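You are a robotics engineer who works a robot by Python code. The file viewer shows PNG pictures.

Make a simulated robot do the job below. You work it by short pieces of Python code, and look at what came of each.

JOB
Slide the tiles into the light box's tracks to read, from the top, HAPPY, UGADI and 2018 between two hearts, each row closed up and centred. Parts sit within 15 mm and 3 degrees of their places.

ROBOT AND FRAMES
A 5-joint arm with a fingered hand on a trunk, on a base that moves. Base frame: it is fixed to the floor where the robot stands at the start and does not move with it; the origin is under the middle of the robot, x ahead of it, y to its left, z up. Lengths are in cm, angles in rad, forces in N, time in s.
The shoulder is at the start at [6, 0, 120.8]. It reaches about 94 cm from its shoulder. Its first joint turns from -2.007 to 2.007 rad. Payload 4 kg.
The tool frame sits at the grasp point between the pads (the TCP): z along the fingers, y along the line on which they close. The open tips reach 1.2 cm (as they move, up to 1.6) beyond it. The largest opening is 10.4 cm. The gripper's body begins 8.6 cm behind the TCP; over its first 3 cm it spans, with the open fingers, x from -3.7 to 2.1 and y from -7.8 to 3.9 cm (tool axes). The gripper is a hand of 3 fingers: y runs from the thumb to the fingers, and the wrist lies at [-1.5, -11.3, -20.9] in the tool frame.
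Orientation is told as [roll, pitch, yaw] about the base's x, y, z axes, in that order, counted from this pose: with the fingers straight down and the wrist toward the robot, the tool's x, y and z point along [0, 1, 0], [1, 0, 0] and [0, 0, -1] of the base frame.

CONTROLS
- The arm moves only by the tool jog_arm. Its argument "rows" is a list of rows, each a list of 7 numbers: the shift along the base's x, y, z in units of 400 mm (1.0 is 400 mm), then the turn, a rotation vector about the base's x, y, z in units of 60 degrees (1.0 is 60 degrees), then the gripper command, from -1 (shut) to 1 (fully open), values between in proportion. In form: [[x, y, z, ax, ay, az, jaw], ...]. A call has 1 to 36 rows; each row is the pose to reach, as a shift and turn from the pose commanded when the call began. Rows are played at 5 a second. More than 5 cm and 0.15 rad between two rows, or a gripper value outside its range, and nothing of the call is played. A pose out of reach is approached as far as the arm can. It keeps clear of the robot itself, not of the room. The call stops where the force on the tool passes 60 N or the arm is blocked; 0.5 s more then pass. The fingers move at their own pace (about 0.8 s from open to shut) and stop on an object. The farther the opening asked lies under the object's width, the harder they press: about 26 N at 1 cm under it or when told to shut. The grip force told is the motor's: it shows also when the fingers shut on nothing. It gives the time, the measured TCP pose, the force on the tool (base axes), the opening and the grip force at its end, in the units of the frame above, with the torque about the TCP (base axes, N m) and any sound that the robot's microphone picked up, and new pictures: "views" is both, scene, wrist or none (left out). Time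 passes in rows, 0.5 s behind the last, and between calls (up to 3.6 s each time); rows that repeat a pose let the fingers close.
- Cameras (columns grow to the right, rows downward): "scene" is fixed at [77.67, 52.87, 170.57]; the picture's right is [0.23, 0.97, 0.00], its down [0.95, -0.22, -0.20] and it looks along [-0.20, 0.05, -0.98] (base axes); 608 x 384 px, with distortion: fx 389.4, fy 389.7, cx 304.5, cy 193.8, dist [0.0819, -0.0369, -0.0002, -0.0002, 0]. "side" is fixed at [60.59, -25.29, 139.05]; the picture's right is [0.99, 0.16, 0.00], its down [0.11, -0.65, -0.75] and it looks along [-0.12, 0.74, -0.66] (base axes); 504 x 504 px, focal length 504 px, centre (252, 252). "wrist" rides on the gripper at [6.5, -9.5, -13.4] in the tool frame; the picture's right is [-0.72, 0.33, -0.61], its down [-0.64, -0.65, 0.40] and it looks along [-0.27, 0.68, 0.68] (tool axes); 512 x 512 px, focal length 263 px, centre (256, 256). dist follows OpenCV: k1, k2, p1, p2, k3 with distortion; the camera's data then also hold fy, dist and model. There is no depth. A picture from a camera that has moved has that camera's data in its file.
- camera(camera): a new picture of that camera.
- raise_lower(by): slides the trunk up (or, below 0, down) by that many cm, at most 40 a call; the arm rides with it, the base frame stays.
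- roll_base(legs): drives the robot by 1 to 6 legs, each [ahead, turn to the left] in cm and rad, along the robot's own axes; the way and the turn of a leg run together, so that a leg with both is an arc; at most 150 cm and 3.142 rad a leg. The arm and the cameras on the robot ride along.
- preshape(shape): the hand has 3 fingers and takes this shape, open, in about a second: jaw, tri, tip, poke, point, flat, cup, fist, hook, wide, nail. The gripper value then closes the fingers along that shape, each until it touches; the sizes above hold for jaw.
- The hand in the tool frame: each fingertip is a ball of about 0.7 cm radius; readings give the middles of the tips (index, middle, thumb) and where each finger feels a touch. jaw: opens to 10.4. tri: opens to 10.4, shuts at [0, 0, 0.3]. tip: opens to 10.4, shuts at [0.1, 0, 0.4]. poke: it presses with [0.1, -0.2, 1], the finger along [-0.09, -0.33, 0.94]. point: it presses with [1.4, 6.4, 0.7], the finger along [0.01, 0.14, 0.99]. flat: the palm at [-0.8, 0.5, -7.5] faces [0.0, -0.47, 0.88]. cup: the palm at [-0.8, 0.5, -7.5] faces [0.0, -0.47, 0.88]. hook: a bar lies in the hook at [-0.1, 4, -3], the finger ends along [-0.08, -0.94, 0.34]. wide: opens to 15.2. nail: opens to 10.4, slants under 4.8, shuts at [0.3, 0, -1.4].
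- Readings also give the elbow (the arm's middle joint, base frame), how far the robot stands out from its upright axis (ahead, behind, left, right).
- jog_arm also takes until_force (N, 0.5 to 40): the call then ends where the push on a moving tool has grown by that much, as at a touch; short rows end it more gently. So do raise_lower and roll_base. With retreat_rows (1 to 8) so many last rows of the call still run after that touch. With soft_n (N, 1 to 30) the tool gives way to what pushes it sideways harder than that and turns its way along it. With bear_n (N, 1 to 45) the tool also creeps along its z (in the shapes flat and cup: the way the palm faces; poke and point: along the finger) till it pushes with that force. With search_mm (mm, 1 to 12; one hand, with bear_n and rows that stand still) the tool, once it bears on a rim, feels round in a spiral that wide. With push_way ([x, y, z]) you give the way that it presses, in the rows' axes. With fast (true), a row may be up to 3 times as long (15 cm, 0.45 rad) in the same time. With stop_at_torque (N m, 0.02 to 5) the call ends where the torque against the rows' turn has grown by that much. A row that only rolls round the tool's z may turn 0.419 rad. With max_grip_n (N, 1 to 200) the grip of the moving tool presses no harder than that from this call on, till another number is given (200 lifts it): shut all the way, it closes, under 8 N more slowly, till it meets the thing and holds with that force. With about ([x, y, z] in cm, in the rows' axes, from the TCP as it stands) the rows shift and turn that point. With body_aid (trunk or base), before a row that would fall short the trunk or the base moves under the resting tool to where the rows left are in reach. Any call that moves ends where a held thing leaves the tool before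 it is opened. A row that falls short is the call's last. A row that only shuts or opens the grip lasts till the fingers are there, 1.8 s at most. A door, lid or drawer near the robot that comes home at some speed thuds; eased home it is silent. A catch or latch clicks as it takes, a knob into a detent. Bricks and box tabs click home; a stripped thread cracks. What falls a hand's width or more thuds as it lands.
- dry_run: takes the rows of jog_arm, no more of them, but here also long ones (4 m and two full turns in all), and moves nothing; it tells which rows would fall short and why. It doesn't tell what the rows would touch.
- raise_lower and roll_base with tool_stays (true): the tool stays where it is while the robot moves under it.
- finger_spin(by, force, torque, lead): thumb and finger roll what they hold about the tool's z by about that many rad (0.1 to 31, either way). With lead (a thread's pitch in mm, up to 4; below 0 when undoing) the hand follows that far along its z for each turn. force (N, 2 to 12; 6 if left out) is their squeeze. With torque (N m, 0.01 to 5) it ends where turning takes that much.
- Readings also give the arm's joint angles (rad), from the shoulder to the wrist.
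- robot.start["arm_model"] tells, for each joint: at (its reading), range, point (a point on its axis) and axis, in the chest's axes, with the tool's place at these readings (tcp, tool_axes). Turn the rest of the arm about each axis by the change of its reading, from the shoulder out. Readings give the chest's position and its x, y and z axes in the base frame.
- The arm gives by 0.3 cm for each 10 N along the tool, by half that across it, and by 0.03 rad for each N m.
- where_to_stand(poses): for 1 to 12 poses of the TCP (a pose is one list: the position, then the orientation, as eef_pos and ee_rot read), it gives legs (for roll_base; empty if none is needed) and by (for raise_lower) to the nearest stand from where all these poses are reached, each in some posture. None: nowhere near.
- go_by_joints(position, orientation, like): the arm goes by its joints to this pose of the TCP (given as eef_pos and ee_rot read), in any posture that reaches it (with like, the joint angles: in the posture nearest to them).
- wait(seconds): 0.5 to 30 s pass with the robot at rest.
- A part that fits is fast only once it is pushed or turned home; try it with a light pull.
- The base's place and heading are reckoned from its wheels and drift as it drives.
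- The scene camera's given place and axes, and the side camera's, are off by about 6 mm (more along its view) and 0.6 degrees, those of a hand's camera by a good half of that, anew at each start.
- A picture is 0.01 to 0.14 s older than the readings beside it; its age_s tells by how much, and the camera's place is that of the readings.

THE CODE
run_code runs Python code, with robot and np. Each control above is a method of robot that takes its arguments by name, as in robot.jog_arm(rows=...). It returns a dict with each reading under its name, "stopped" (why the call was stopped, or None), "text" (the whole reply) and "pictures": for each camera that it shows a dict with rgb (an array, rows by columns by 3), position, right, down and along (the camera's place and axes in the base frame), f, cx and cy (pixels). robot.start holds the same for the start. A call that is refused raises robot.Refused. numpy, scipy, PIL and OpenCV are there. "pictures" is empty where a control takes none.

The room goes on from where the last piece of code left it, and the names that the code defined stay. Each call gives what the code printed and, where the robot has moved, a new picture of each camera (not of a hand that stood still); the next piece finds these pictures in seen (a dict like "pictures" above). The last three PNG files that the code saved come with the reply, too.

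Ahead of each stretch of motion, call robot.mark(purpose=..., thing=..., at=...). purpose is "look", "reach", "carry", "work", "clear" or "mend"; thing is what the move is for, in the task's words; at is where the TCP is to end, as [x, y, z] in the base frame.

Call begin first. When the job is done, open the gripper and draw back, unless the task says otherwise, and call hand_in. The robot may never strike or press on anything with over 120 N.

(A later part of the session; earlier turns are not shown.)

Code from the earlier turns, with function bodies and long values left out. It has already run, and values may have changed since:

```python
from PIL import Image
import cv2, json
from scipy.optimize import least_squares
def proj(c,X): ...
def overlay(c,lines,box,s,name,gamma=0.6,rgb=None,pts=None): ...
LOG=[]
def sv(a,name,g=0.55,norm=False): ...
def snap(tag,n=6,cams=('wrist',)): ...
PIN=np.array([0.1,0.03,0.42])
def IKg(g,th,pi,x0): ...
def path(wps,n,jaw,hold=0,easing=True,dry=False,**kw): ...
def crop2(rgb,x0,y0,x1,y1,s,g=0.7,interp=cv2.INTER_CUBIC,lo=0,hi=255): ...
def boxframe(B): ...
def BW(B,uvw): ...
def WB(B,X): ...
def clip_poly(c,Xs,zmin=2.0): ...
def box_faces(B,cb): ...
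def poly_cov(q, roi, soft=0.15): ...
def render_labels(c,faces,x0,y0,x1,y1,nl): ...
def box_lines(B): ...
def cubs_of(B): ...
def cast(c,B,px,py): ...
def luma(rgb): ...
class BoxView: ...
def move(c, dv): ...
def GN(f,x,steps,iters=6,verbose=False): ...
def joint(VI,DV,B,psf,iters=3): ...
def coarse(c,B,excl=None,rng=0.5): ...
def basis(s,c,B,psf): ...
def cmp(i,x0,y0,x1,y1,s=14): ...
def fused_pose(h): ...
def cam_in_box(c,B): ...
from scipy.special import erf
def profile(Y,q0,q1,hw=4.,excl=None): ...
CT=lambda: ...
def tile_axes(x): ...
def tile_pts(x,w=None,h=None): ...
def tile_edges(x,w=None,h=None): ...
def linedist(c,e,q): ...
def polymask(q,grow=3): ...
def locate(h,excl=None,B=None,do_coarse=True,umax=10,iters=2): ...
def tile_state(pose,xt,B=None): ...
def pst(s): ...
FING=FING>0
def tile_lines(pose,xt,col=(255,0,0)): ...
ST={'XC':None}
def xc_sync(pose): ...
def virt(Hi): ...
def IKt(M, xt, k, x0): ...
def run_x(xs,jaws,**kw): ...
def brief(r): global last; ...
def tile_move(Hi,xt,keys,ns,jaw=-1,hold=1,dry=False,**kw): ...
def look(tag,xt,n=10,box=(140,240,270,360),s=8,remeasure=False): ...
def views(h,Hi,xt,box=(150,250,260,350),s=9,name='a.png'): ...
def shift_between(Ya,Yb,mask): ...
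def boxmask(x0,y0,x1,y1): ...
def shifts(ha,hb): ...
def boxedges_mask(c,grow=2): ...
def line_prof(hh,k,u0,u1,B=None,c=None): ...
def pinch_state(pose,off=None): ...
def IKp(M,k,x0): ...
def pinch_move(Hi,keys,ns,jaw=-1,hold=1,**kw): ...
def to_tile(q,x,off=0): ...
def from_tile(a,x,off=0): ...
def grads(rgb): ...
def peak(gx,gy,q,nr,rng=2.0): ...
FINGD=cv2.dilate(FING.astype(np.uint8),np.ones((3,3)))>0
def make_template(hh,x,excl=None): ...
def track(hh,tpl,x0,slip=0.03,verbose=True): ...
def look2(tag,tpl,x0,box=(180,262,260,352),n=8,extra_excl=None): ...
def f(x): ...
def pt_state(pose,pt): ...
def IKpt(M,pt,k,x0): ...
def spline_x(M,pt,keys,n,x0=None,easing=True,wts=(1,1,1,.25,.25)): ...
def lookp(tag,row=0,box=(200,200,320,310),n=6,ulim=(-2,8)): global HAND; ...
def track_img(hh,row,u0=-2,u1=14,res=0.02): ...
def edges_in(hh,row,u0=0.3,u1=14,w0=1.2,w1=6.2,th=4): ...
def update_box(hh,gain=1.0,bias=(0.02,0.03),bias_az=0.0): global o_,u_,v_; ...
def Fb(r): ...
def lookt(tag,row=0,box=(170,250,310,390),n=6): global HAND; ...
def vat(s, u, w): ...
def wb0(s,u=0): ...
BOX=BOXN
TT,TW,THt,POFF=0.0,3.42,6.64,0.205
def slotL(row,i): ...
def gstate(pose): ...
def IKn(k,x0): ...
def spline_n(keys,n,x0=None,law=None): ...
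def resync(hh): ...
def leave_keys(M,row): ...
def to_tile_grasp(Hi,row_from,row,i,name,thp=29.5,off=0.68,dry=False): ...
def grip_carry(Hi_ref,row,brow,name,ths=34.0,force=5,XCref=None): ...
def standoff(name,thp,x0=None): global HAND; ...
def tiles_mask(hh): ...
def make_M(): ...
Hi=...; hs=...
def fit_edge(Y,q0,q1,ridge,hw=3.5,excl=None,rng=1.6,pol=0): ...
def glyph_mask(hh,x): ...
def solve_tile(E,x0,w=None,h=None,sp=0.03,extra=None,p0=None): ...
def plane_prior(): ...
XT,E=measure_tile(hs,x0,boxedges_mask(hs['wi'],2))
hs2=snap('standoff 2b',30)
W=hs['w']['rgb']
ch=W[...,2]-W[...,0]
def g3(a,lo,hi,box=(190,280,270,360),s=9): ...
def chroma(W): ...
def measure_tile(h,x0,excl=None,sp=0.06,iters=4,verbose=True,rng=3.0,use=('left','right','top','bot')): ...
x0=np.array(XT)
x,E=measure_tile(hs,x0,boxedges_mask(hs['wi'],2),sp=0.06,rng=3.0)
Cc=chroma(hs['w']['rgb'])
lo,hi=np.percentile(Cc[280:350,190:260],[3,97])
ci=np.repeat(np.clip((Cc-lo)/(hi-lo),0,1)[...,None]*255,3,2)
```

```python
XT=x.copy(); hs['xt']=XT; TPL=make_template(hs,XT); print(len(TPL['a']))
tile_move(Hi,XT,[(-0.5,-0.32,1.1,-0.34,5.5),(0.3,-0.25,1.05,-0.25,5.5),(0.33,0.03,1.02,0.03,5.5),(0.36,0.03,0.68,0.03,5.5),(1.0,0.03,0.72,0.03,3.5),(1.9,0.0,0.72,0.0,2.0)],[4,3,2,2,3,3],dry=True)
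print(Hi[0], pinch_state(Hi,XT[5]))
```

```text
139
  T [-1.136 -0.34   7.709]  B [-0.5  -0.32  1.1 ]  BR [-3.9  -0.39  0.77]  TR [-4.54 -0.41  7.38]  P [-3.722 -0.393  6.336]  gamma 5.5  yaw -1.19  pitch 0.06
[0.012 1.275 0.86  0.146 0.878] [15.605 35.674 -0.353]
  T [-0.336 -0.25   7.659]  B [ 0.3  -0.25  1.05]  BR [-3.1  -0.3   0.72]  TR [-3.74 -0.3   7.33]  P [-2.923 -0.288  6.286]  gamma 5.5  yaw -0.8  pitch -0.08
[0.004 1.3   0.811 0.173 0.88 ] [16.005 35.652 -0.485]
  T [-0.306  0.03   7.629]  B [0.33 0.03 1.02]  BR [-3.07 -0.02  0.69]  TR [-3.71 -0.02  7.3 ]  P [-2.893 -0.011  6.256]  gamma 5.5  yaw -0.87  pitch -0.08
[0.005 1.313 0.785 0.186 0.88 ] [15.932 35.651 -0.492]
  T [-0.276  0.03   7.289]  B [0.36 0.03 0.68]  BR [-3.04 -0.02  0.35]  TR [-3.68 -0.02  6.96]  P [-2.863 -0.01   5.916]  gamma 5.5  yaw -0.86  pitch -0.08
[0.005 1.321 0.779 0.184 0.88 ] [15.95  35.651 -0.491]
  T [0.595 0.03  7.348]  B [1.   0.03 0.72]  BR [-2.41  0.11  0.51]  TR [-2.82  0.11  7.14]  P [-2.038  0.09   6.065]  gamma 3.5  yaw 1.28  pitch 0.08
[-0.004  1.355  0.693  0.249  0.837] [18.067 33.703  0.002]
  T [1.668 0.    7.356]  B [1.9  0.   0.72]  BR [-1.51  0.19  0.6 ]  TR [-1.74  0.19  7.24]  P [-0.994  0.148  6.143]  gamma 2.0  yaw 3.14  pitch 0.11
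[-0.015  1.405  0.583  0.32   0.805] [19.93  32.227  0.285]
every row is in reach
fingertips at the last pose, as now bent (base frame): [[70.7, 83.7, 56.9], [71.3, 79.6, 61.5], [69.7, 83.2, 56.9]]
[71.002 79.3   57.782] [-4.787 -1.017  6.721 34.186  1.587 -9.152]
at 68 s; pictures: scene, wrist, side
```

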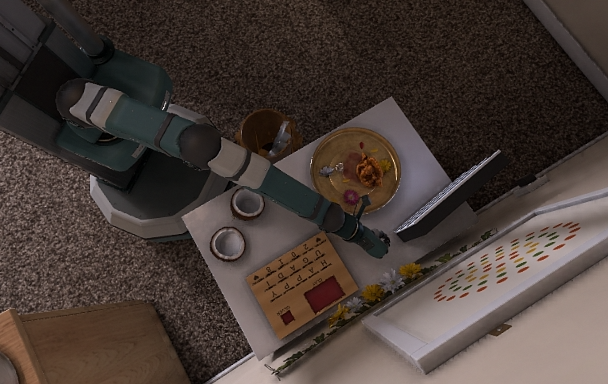

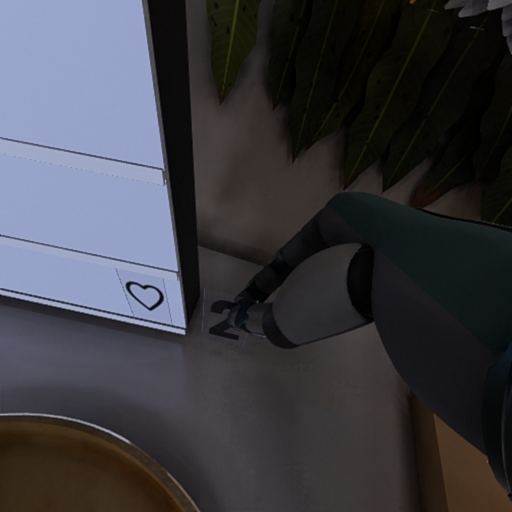

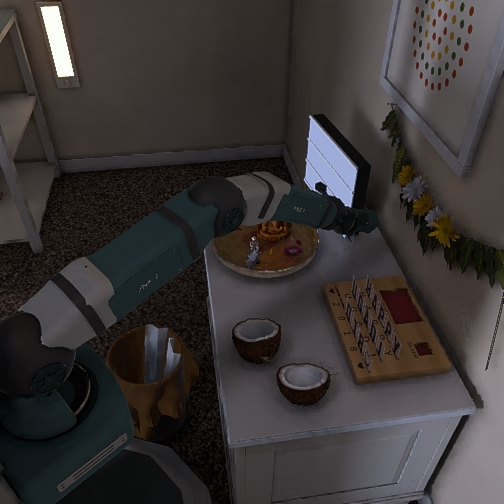

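```python
robot.mark(purpose='carry',thing='tile 2',at=[float(v) for v in BW(BOX,(-1.1,-0.3,6.2))])
pred=tile_move(Hi,XT,[(-0.6,-0.36,1.14,-0.38,5.3),(0.28,-0.24,1.05,-0.24,5.5)],[3,3])
h,Hi,XT=look2('2 mouth',TPL,XT,extra_excl=tiles_mask(hs)); print(Fb(last))
```

```text
t 69.8 stop None F [-0.9, 0.4, -0.1] T [-0.01, -0.05, 0.03] open 0.01 5.0 tips [[0.04, 0.43, 0.41], [-0.97, -0.42, -5.64], [-0.04, -0.75, 0.29]] {'touch': [[0.08, -0.02, 0.39], None, [0.19, -0.1, 0.46]]}
planned:
  T [-0.356 -0.24   7.659]  B [ 0.28 -0.24  1.05]  BR [-3.12 -0.29  0.72]  TR [-3.76 -0.29  7.33]  P [-2.943 -0.279  6.286]  gamma 5.5  yaw -0.82  pitch -0.08
locate: rms 6.0 pinch in box [-2.935 -0.257  6.381] img-fused [ 0.06  -0.015  0.031] rot [ 0.054 -0.061  0.001]
pinch [ -2.971  -0.055   6.379  35.179  -0.506 -10.115]
track: ypr [ 9.23  -1.784 -7.403] grip [0.715 1.121 0.009] n 115 / 139 rms px 0.08 [('left', 1, [-0.1, -0.1]), ('left', 5, [-0.1, -0.3]), ('right', 0, [0.0, -0.0]), ('top', 0, [0.2, 0.0]), ('top', 5, [-0.1, -0.1])]
  T [-0.343 -0.21   7.742]  B [ 0.258 -0.228  1.13 ]  BR [-3.15 -0.27  0.82]  TR [-3.75 -0.25  7.43]  P [-2.935 -0.248  6.381]  gamma 5.19  yaw -0.74  pitch -0.22
[ 0.757 -0.63  -0.1  ]
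at 70 s; pictures: scene, wrist, side, a.png
```

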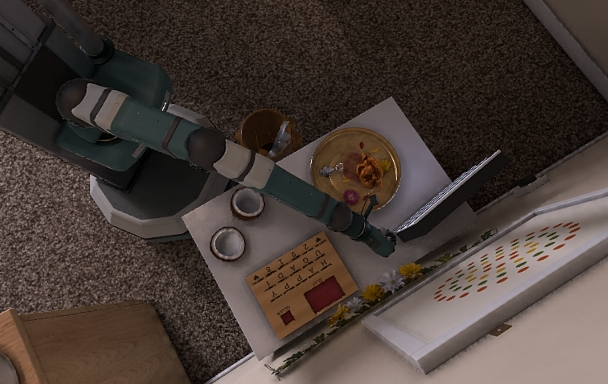

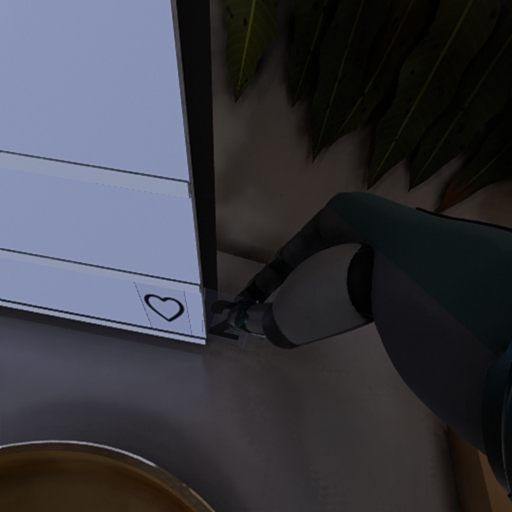

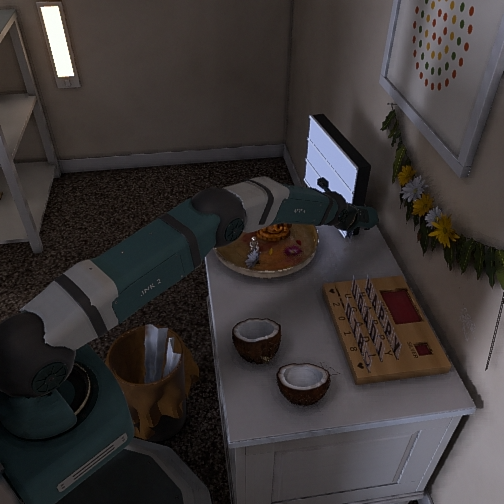

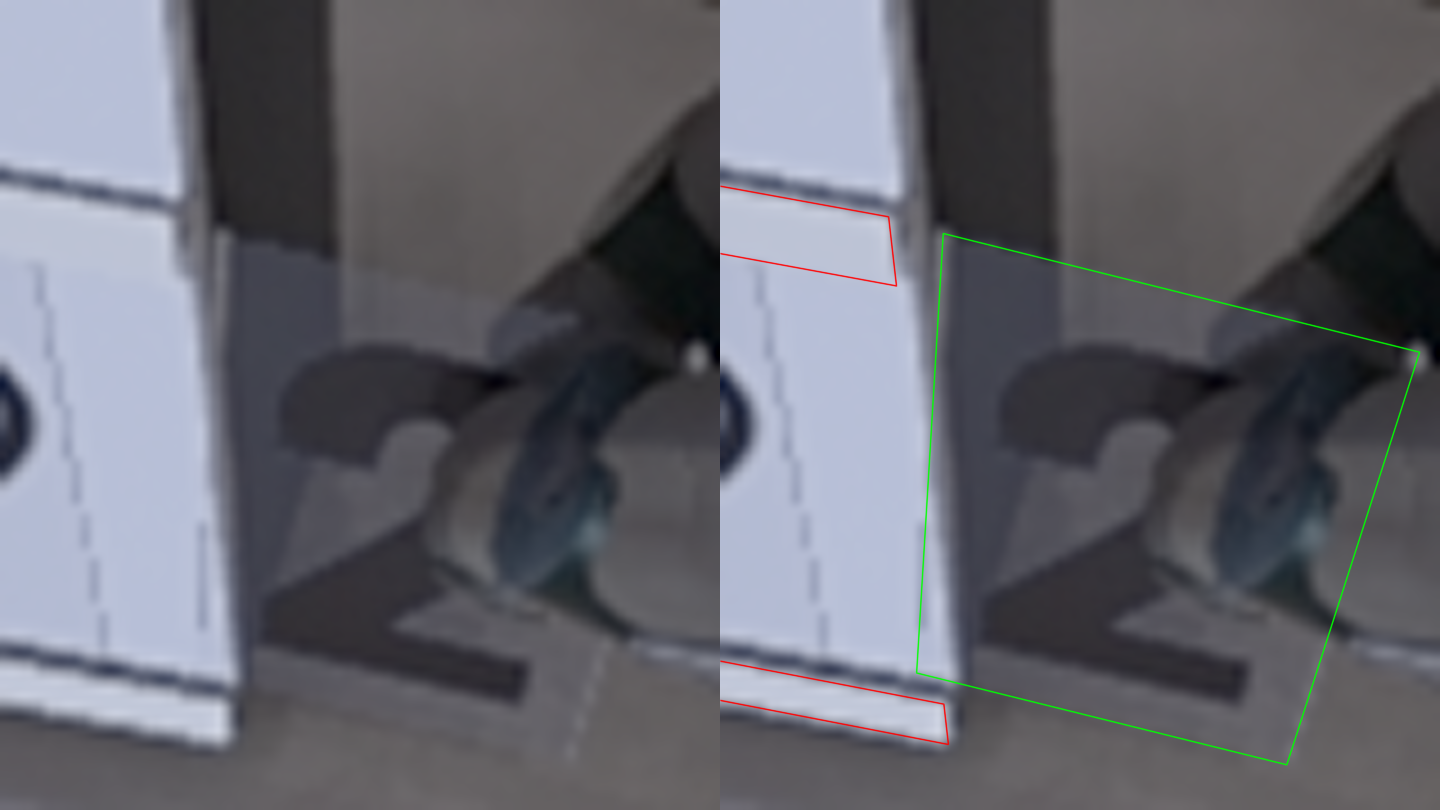

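```python
XN=XT.copy()
pred=tile_move(Hi,XN,[(0.29,0.01,1.04,0.01,5.3),(0.32,0.02,0.69,0.02,5.3)],[2,2])
h,Hi,XT=look2('2 seated',TPL,XN,extra_excl=tiles_mask(h)); print(Fb(last)); print('natural'); pst(tile_state(Hi,XN)); print('wb0',wb0(tile_state(Hi,XT)))
```

```text
t 70.9 stop None F [-0.6, -0.1, 0.0] T [0.01, -0.02, 0.01] open 0.01 4.9 tips [[0.04, 0.43, 0.41], [-0.97, -0.42, -5.64], [-0.04, -0.75, 0.29]] {'touch': [[0.03, -0.03, 0.39], None, [0.07, -0.13, 0.44]]}
planned:
  T [-0.293  0.02   7.302]  B [0.32 0.02 0.69]  BR [-3.09 -0.03  0.37]  TR [-3.7  -0.03  6.99]  P [-2.883 -0.017  5.935]  gamma 5.3  yaw -0.78  pitch -0.07
locate: rms 5.9 pinch in box [-2.833 -0.003  5.932] img-fused [ 0.011 -0.02  -0.05 ] rot [ 0.087 -0.154  0.006]
pinch [ -2.869   0.199   5.932  35.559  -0.138 -10.123]
track: ypr [10.892 -2.591 -7.019] grip [0.706 1.129 0.01 ] n 113 / 139 rms px 0.15 [('left', 1, [-0.1, -0.2]), ('right', 0, [-0.0, 0.0]), ('top', 0, [0.1, -0.1]), ('top', 5, [-0.1, -0.2]), ('bot', 0, [1.9, 1.6])]
  T [-0.248 -0.036  7.331]  B [ 0.426 -0.073  0.725]  BR [-2.98 -0.01  0.38]  TR [-3.65  0.03  6.98]  P [-2.833  0.007  5.932]  gamma 5.83  yaw 1.04  pitch -0.21
[ 0.176 -0.582  0.   ]
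natural
  T [-0.249  0.034  7.308]  B [0.388 0.066 0.698]  BR [-3.02  0.02  0.37]  TR [-3.65 -0.01  6.98]  P [-2.833  0.006  5.932]  gamma 5.51  yaw -0.71  pitch 0.2
wb0 0.6815349969487764
at 71 s; pictures: scene, wrist, side, a.png
```

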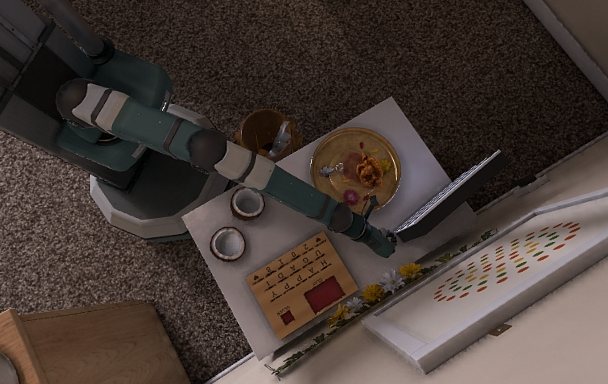

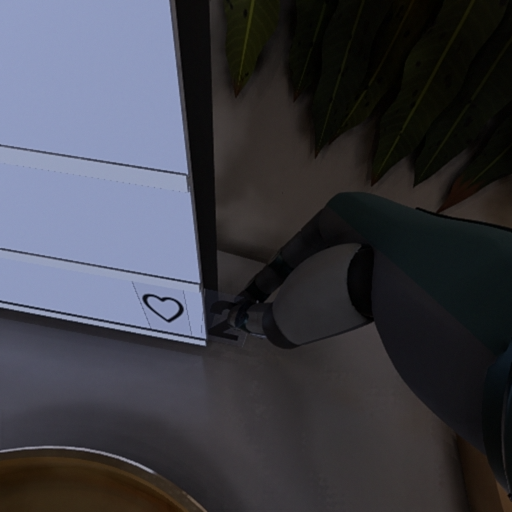

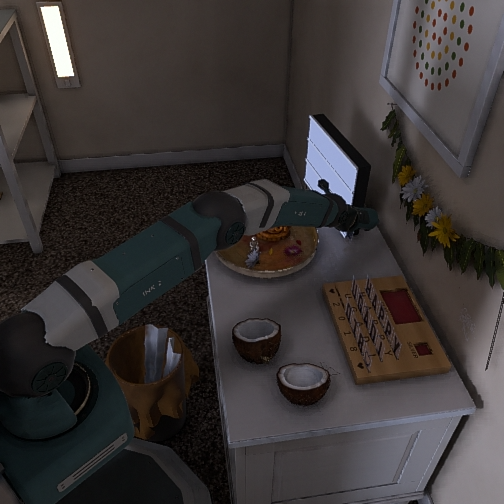

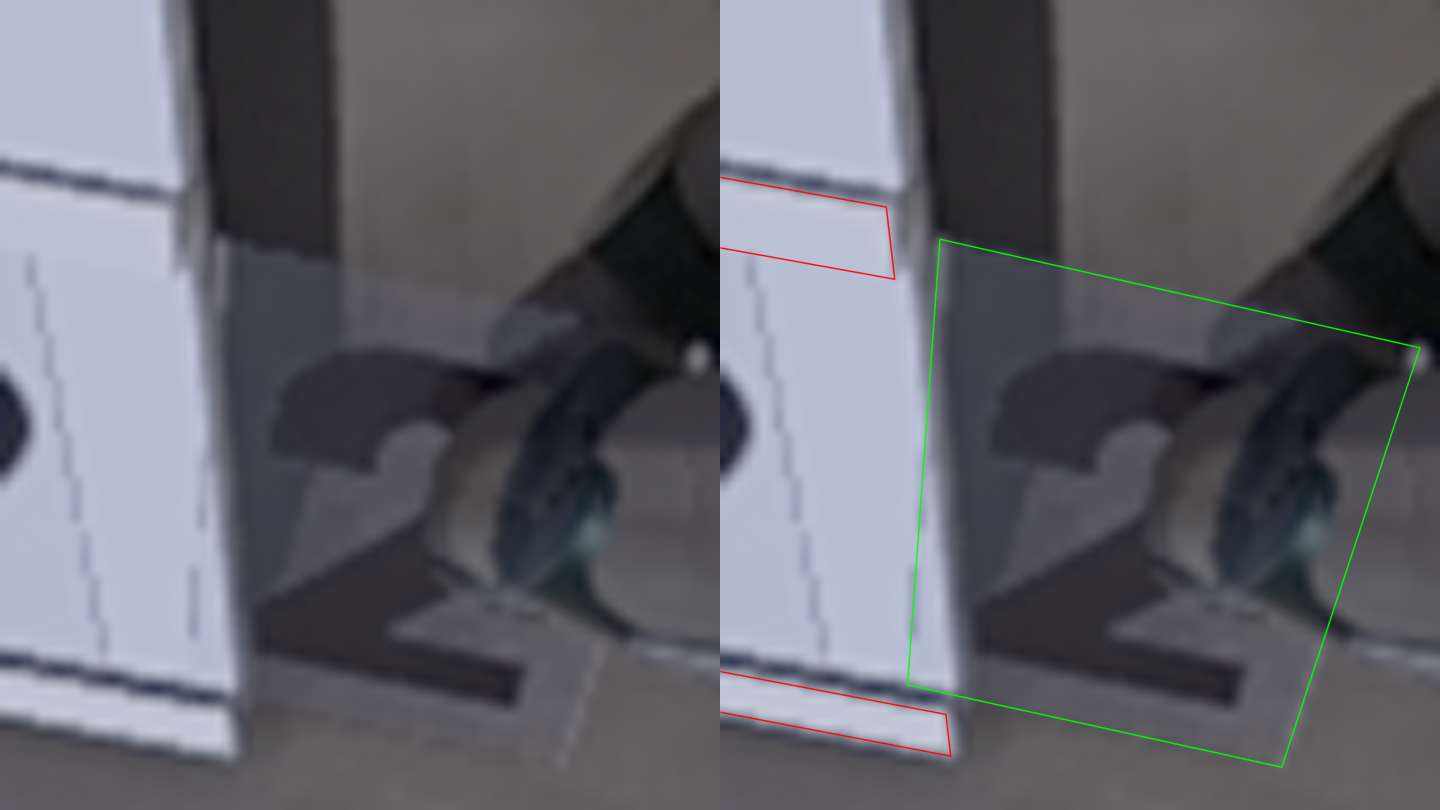

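```python
def pmove(Hi,xt,keys,ns,jaw=-1,hold=1,**kw):
    pt=PIN+xt[5]*tile_axes(xt)[2]; M=virt(Hi); x=ST['XC']; k0=pt_state(M(x),pt)[:5]; xs=[]
    for k1,n in zip(keys,ns):
        k1=np.array([a if a is not None else b for a,b in zip(k1,k0)],float)
        for u in np.arange(1,n+1)/n: x=IKpt(M,pt,k0+(k1-k0)*u,x); xs.append(x)
        k0=k1
    jaws=[jaw]*(len(xs)+hold) if np.isscalar(jaw) else jaw
    pred=M(xs[-1]); run_x(xs+[xs[-1]]*hold,jaws,**kw); print('planned P:',pt_state(pred,pt)); return pred
pred=pmove(Hi,XN,[(-2.15,-0.02,5.97,None,None)],[3])
h,Hi,XT=look2('2 top in',TPL,XT,extra_excl=tiles_mask(h)); print(Fb(last)); print('natural'); pst(tile_state(Hi,XN)); print('wb0',wb0(tile_state(Hi,XT)))
```

```text
t 71.8 stop None F [0.6, 0.0, 0.4] T [-0.01, 0.0, 0.0] open 0.01 4.8 tips [[0.04, 0.43, 0.41], [-0.97, -0.42, -5.64], [-0.04, -0.75, 0.29]] {'touch': [[0.1, -0.01, 0.33], None, [0.2, -0.13, 0.4]]}
planned P: [-2.15  -0.02   5.97  35.559 -0.138 -9.701]
locate: rms 6.3 pinch in box [-2.209 -0.075  5.951] img-fused [ 0.07  -0.01   0.017] rot [ 0.04  -0.172 -0.012]
pinch [-2.244  0.127  5.95  35.638 -0.306 -9.951]
track: ypr [ 8.967 -2.457 -8.106] grip [0.708 1.126 0.014] n 80 / 139 rms px 0.18 [('left', 1, [0.0, 0.1]), ('right', 0, [0.1, 0.1]), ('top', 0, [-0.0, 0.1]), ('top', 5, [-0.0, -0.1]), ('bot', 0, [2.1, 1.5])]
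  T [ 0.396 -0.015  7.305]  B [ 0.966 -0.085  0.69 ]  BR [-2.44 -0.13  0.4 ]  TR [-3.01 -0.06  7.01]  P [-2.209 -0.061  5.951]  gamma 4.92  yaw -0.72  pitch -0.67
[-0.266  0.538  0.4  ]
natural
  T [ 0.373 -0.042  7.331]  B [ 1.022 -0.03   0.723]  BR [-2.38 -0.06  0.39]  TR [-3.03 -0.07  7.  ]  P [-2.209 -0.066  5.951]  gamma 5.61  yaw -0.55  pitch 0.05
wb0 0.6070889073512057
at 72 s; pictures: scene, wrist, side, a.png
```

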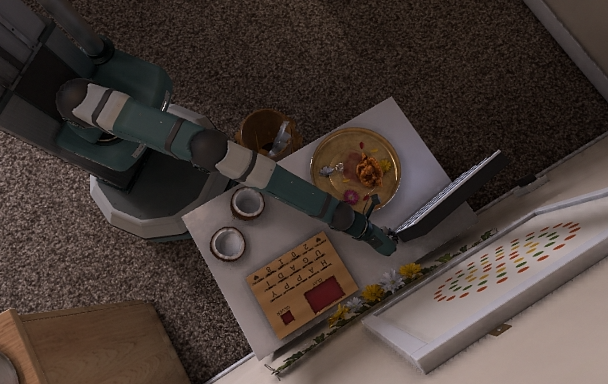

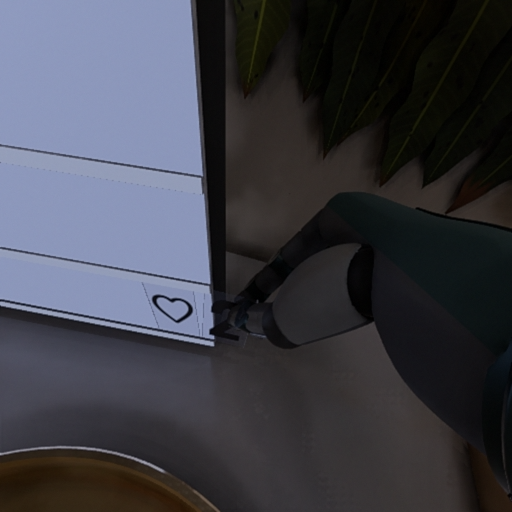

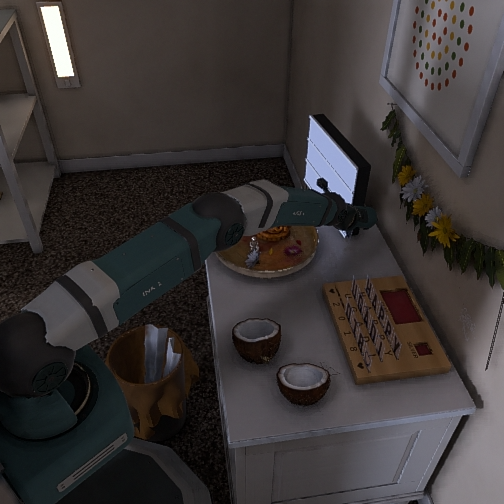

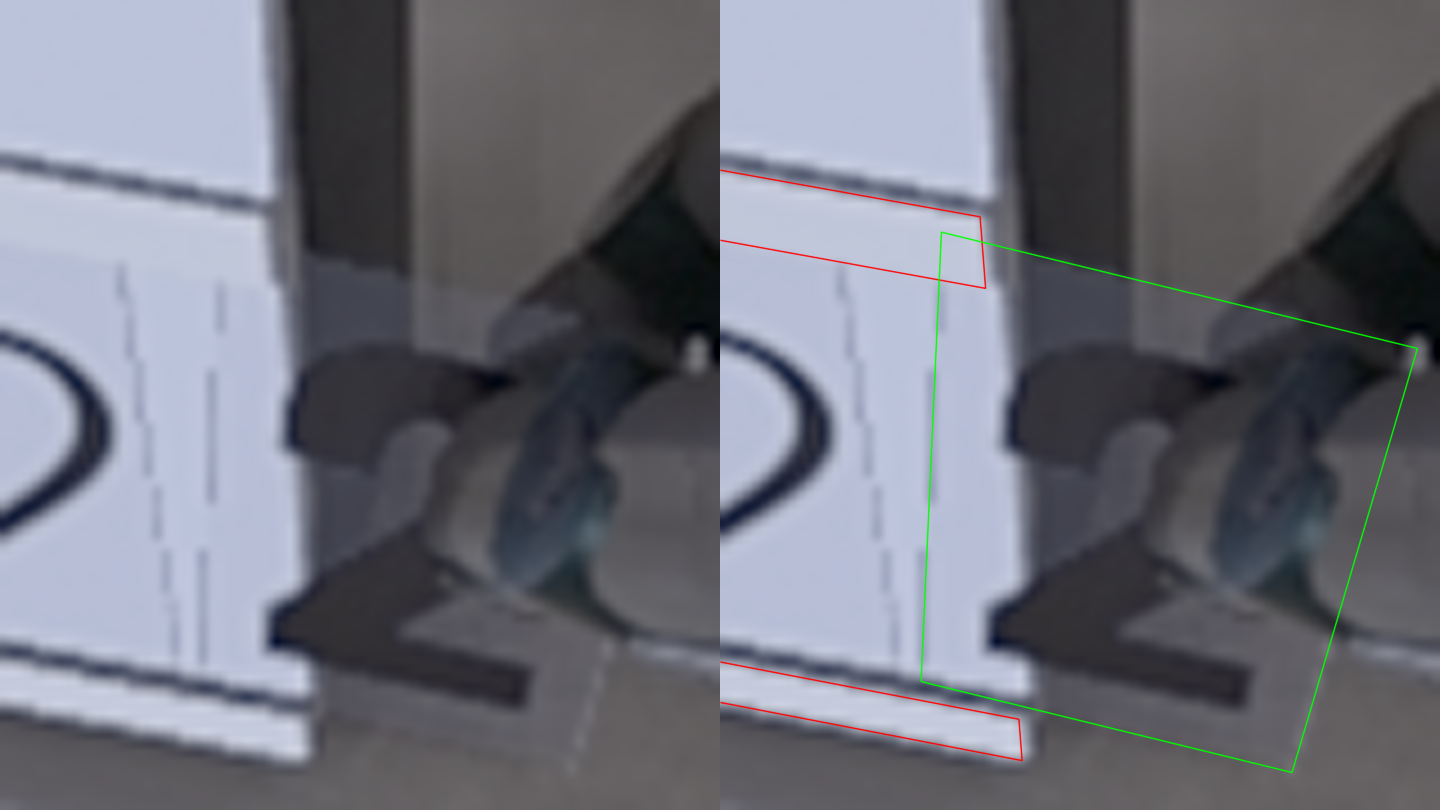

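```python
pred=pmove(Hi,XN,[(-1.6,-0.07,6.06,35.2,None),(-0.97,-0.08,6.15,34.6,None)],[2,3])
h,Hi,XT=look2('2 in',TPL,XT,box=(150,262,260,352),extra_excl=tiles_mask(h)); print(Fb(last)); print('natural'); pst(tile_state(Hi,XN)); print('wb0',wb0(tile_state(Hi,XT)))
sv(track_img(h,0,-2,10),'b.png'); print(edges_in(h,0))
```

```text
t 73.2 stop None F [-0.5, -0.2, -0.1] T [0.01, -0.02, -0.01] open 0.01 5.0 tips [[0.04, 0.43, 0.41], [-0.91, -0.23, -5.62], [-0.04, -0.75, 0.29]] {'touch': [[0.09, -0.01, 0.43], None, [0.14, -0.12, 0.24]]}
planned P: [-0.97  -0.08   6.15  34.6   -0.306 -8.482]
locate: rms 6.3 pinch in box [-0.967 -0.097  6.111] img-fused [ 0.098 -0.061 -0.004] rot [-0.055 -0.177 -0.005]
pinch [-0.997  0.106  6.11  34.4   -0.334 -8.418]
track: ypr [ 9.214 -0.712 -8.97 ] grip [0.726 1.064 0.006] n 112 / 139 rms px 0.39 [('right', 0, [0.2, 0.3]), ('bot', 0, [-0.4, -0.0])]
  T [ 1.67  -0.143  7.306]  B [ 1.999 -0.047  0.675]  BR [-1.42 -0.    0.51]  TR [-1.75 -0.1   7.14]  P [-0.967 -0.091  6.111]  gamma 2.83  yaw 0.79  pitch 0.87
[ 0.042 -0.537 -0.1  ]
natural
  T [ 1.643 -0.129  7.436]  B [ 2.152 -0.158  0.816]  BR [-1.26 -0.1   0.55]  TR [-1.77 -0.07  7.17]  P [-0.967 -0.088  6.111]  gamma 4.4  yaw 0.96  pitch -0.18
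wb0 0.5761768982584121
[(np.float64(1.45), 5.0), (np.float64(1.93), 8.4), (np.float64(3.99), 4.5), (np.float64(4.61), 24.7)]
at 73 s; pictures: scene, wrist, side, a.png, b.png
```

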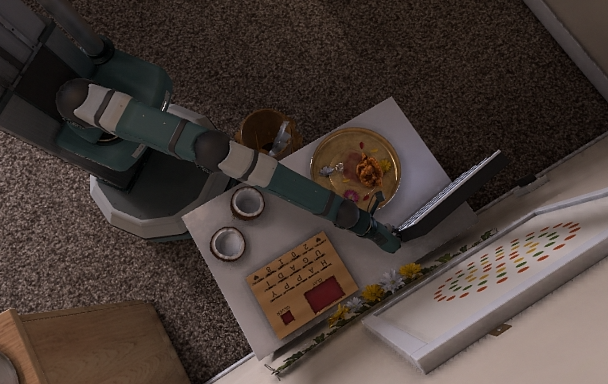

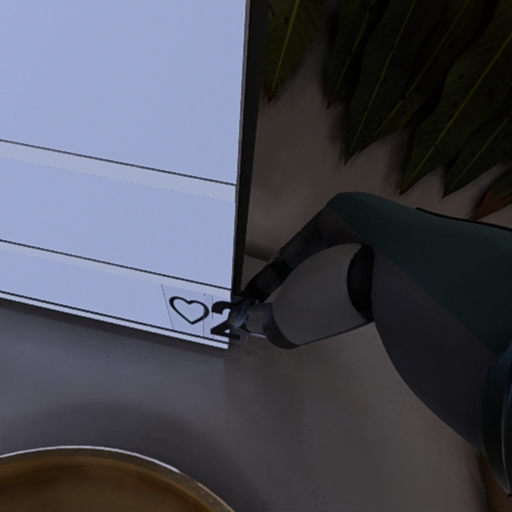

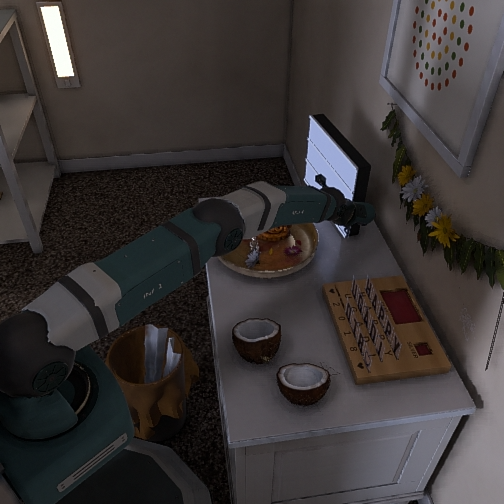

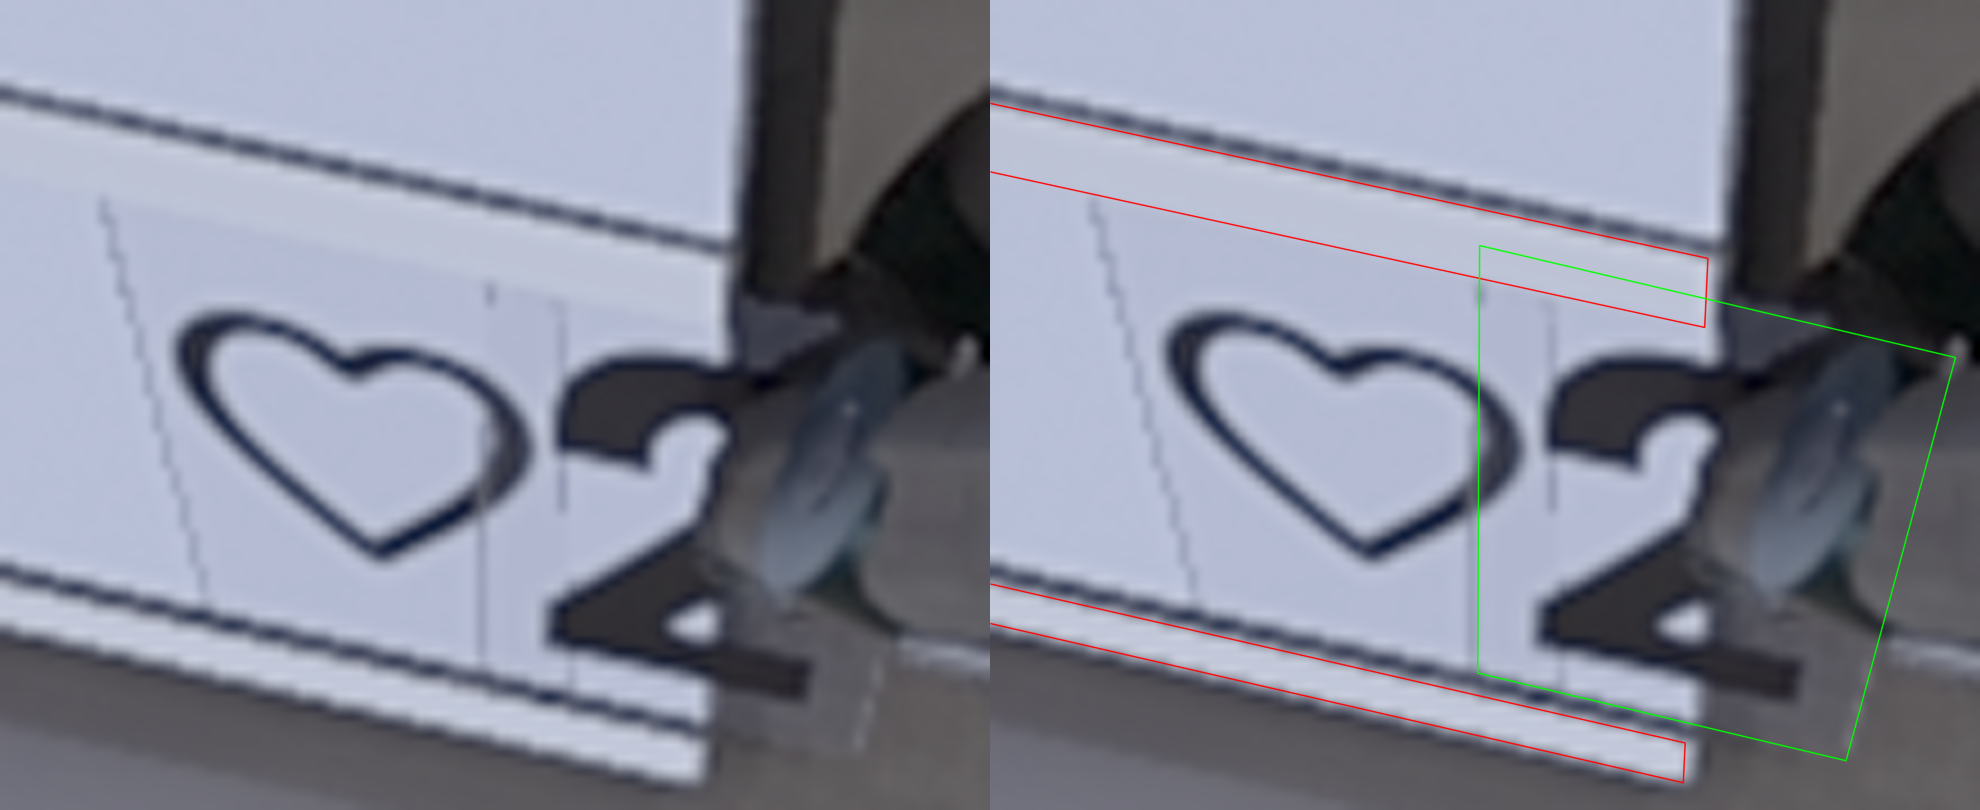

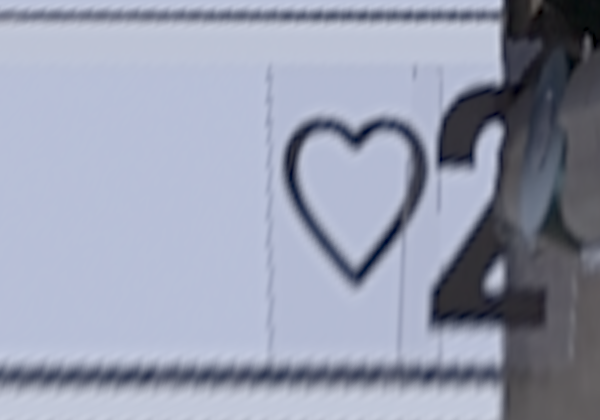

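```python
robot.mark(purpose='mend',thing='tile 2',at=[float(v) for v in BW(BOX,(-2.4,-0.2,5.9))])
pred=pmove(Hi,XN,[(-2.25,-0.10,5.99,34.8,None),(-2.42,-0.07,5.88,37.8,0.0)],[4,3])
h,Hi,XT=look2('2 back',TPL,XN,box=(150,262,260,352),extra_excl=tiles_mask(h)); print(Fb(last)); print('natural'); pst(tile_state(Hi,XN)); print('wb0',wb0(tile_state(Hi,XT)))
sv(track_img(h,0,-2,10),'b.png'); print(edges_in(h,0))
```

```text
t 74.9 stop None F [-0.5, -0.3, 0.3] T [-0.01, 0.0, 0.02] open 0.01 4.9 tips [[0.04, 0.43, 0.41], [-0.85, -0.29, -5.68], [0.01, -0.64, 0.36]] {'touch': [[0.07, -0.03, 0.42], None, [0.12, -0.06, 0.32]]}
planned P: [ -2.42   -0.07    5.88   37.8     0.    -11.405]
locate: rms 6.4 pinch in box [-2.405 -0.027  5.864] img-fused [ 0.079 -0.011  0.015] rot [ 0.041 -0.166  0.048]
pinch [ -2.445   0.174   5.865  37.613   0.063 -11.169]
track: ypr [11.872 -3.118 -7.167] grip [0.721 1.162 0.04 ] n 86 / 139 rms px 0.19 [('left', 1, [-0.1, 0.1]), ('right', 0, [0.2, 0.1]), ('top', 0, [-0.1, -0.3]), ('top', 5, [0.0, -0.1]), ('bot', 0, [2.1, 1.4])]
  T [ 0.117 -0.038  7.373]  B [ 0.995 -0.041  0.792]  BR [-2.39  0.02  0.34]  TR [-3.27  0.03  6.92]  P [-2.404  0.013  5.865]  gamma 7.6  yaw 1.11  pitch 0.12
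[-0.048 -0.581  0.3  ]
natural
  T [0.129 0.043 7.329]  B [0.993 0.154 0.746]  BR [-2.4   0.05  0.3 ]  TR [-3.26 -0.06  6.88]  P [-2.405 -0.018  5.865]  gamma 7.5  yaw -1.68  pitch 0.73
wb0 0.6587237912803476
[(np.float64(1.19), 22.9), (np.float64(1.79), 4.1), (np.float64(4.07), 4.1), (np.float64(4.69), 33.7)]
at 75 s; pictures: scene, wrist, side, a.png, b.png
```

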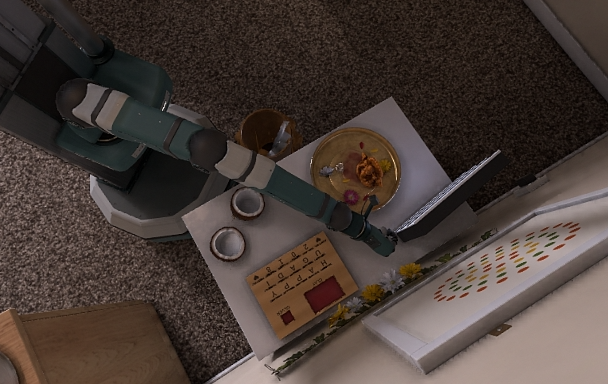

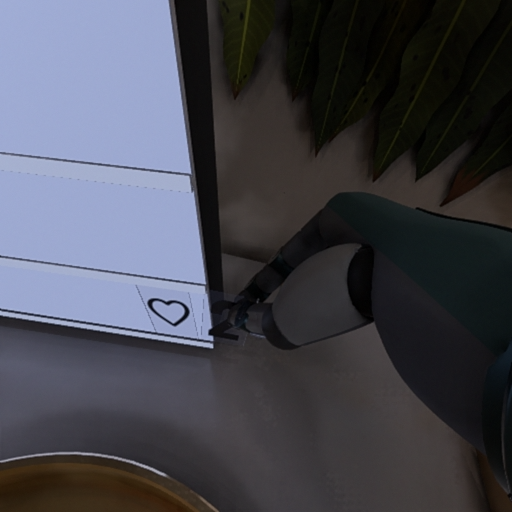

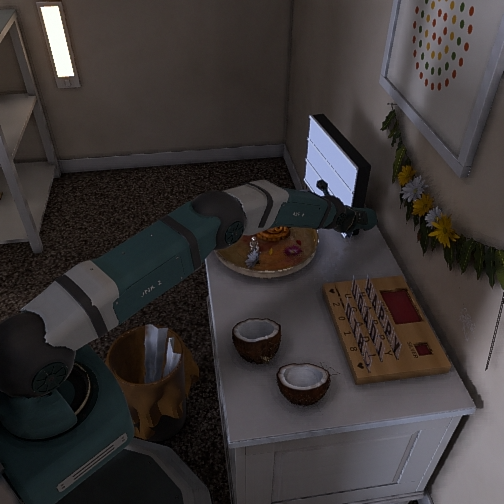

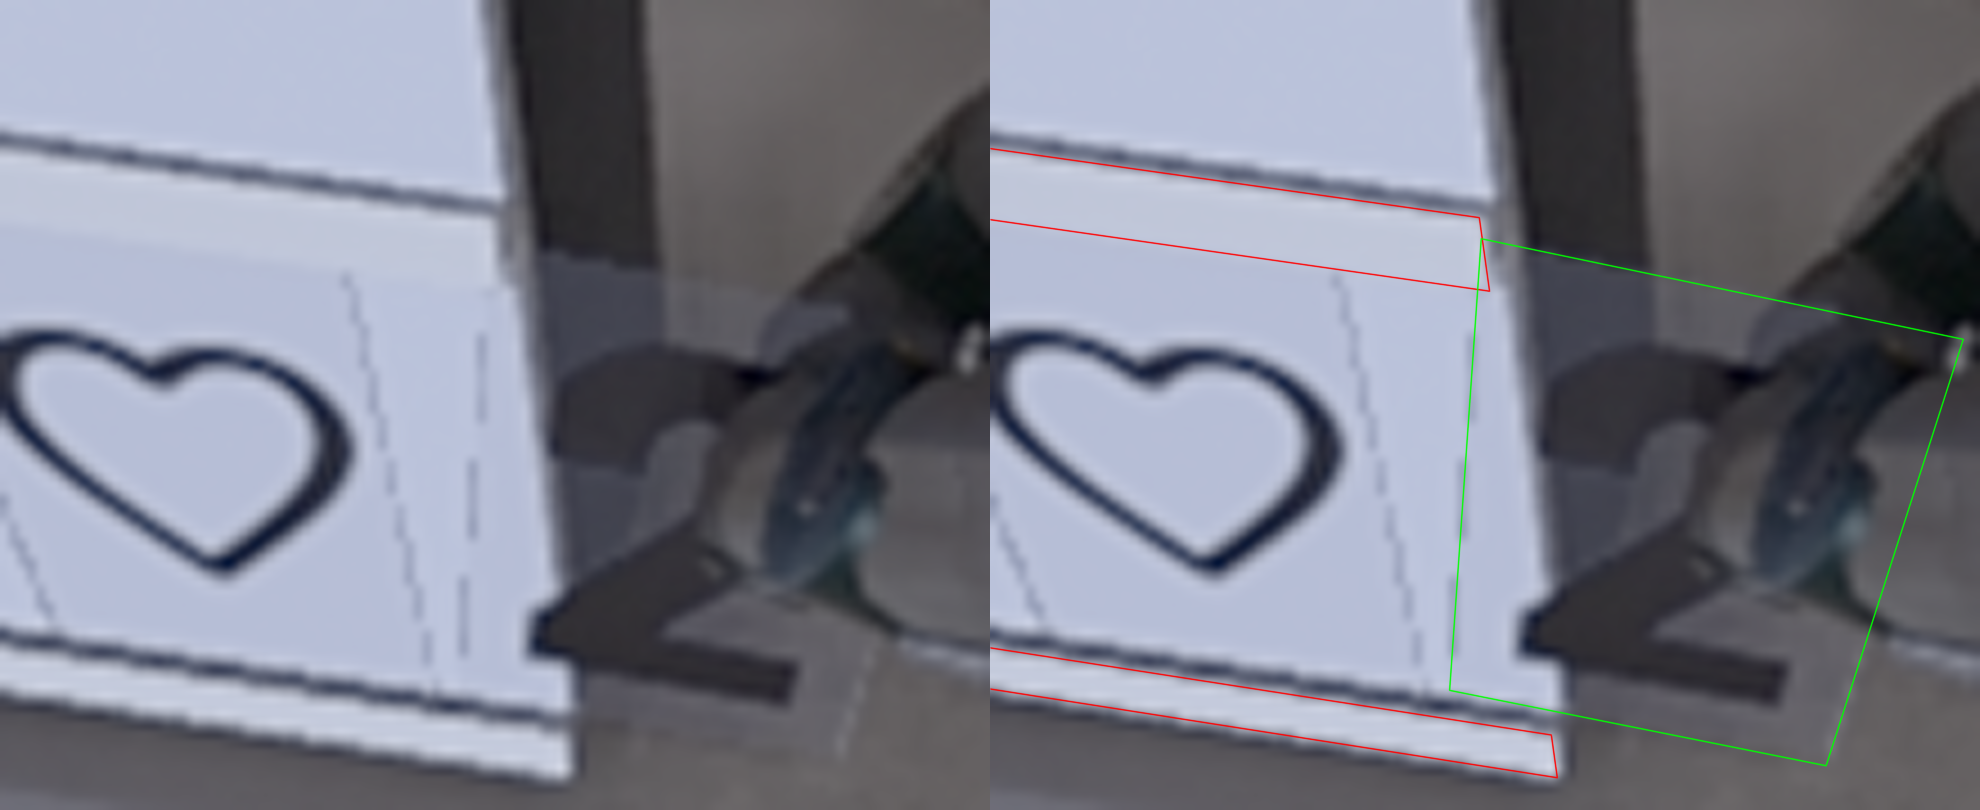

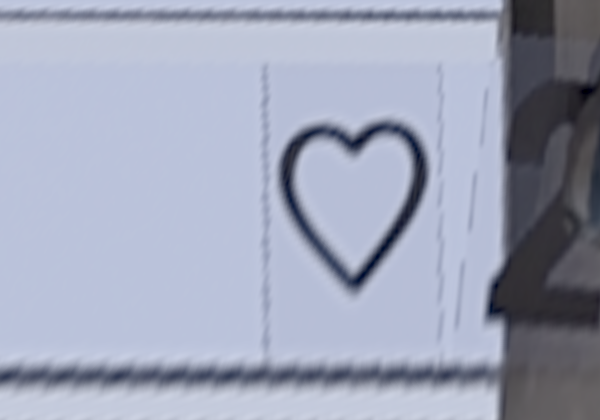

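```python
robot.mark(purpose='carry',thing='tile 2',at=[float(v) for v in BW(BOX,(-1.1,-0.3,6.2))])
pred=pmove(Hi,XN,[(-2.3,-0.12,5.88,37.9,0.0),(-1.65,-0.12,5.99,38.2,0.0)],[2,5])
h,Hi,XT=look2('2 push',TPL,XN,box=(150,262,260,352),extra_excl=tiles_mask(h)); print(Fb(last)); print('natural'); pst(tile_state(Hi,XN)); print('wb0',wb0(tile_state(Hi,XT)))
sv(track_img(h,0,-2,10),'b.png'); print(edges_in(h,0))
```

```text
t 76.7 stop None F [-0.2, -0.6, -0.8] T [0.01, 0.02, 0.0] open 0.01 4.8 tips [[0.04, 0.43, 0.41], [-0.85, -0.29, -5.68], [-0.03, -0.69, 0.25]] {'touch': [[0.09, 0.02, 0.38], None, [0.01, -0.05, 0.39]]}
planned P: [ -1.65   -0.12    5.99   38.2     0.    -11.085]
locate: rms 6.5 pinch in box [-1.671 -0.144  6.011] img-fused [ 0.077 -0.033 -0.033] rot [ 0.015 -0.179  0.055]
pinch [ -1.711   0.057   6.01   38.229  -0.105 -11.205]
track: ypr [10.938 -2.747 -8.004] grip [0.764 1.135 0.032] n 93 / 139 rms px 0.28 [('left', 1, [0.8, 0.5]), ('right', 0, [0.4, 0.3]), ('top', 5, [-0.1, -0.3])]
  T [ 0.815 -0.12   7.481]  B [ 1.676 -0.098  0.897]  BR [-1.72 -0.09  0.45]  TR [-2.58 -0.11  7.04]  P [-1.671 -0.112  6.011]  gamma 7.45  yaw 0.09  pitch 0.2
[-0.449 -0.445 -0.8  ]
natural
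  T [ 0.846 -0.071  7.503]  B [1.783 0.036 0.93 ]  BR [-1.6  -0.07  0.45]  TR [-2.54 -0.17  7.02]  P [-1.672 -0.135  6.011]  gamma 8.14  yaw -1.72  pitch 0.67
wb0 0.6777050783330003
[(np.float64(1.19), 23.2), (np.float64(1.55), 5.1), (np.float64(4.05), 4.9), (np.float64(4.67), 32.4)]
at 77 s; pictures: scene, wrist, side, a.png, b.png
```

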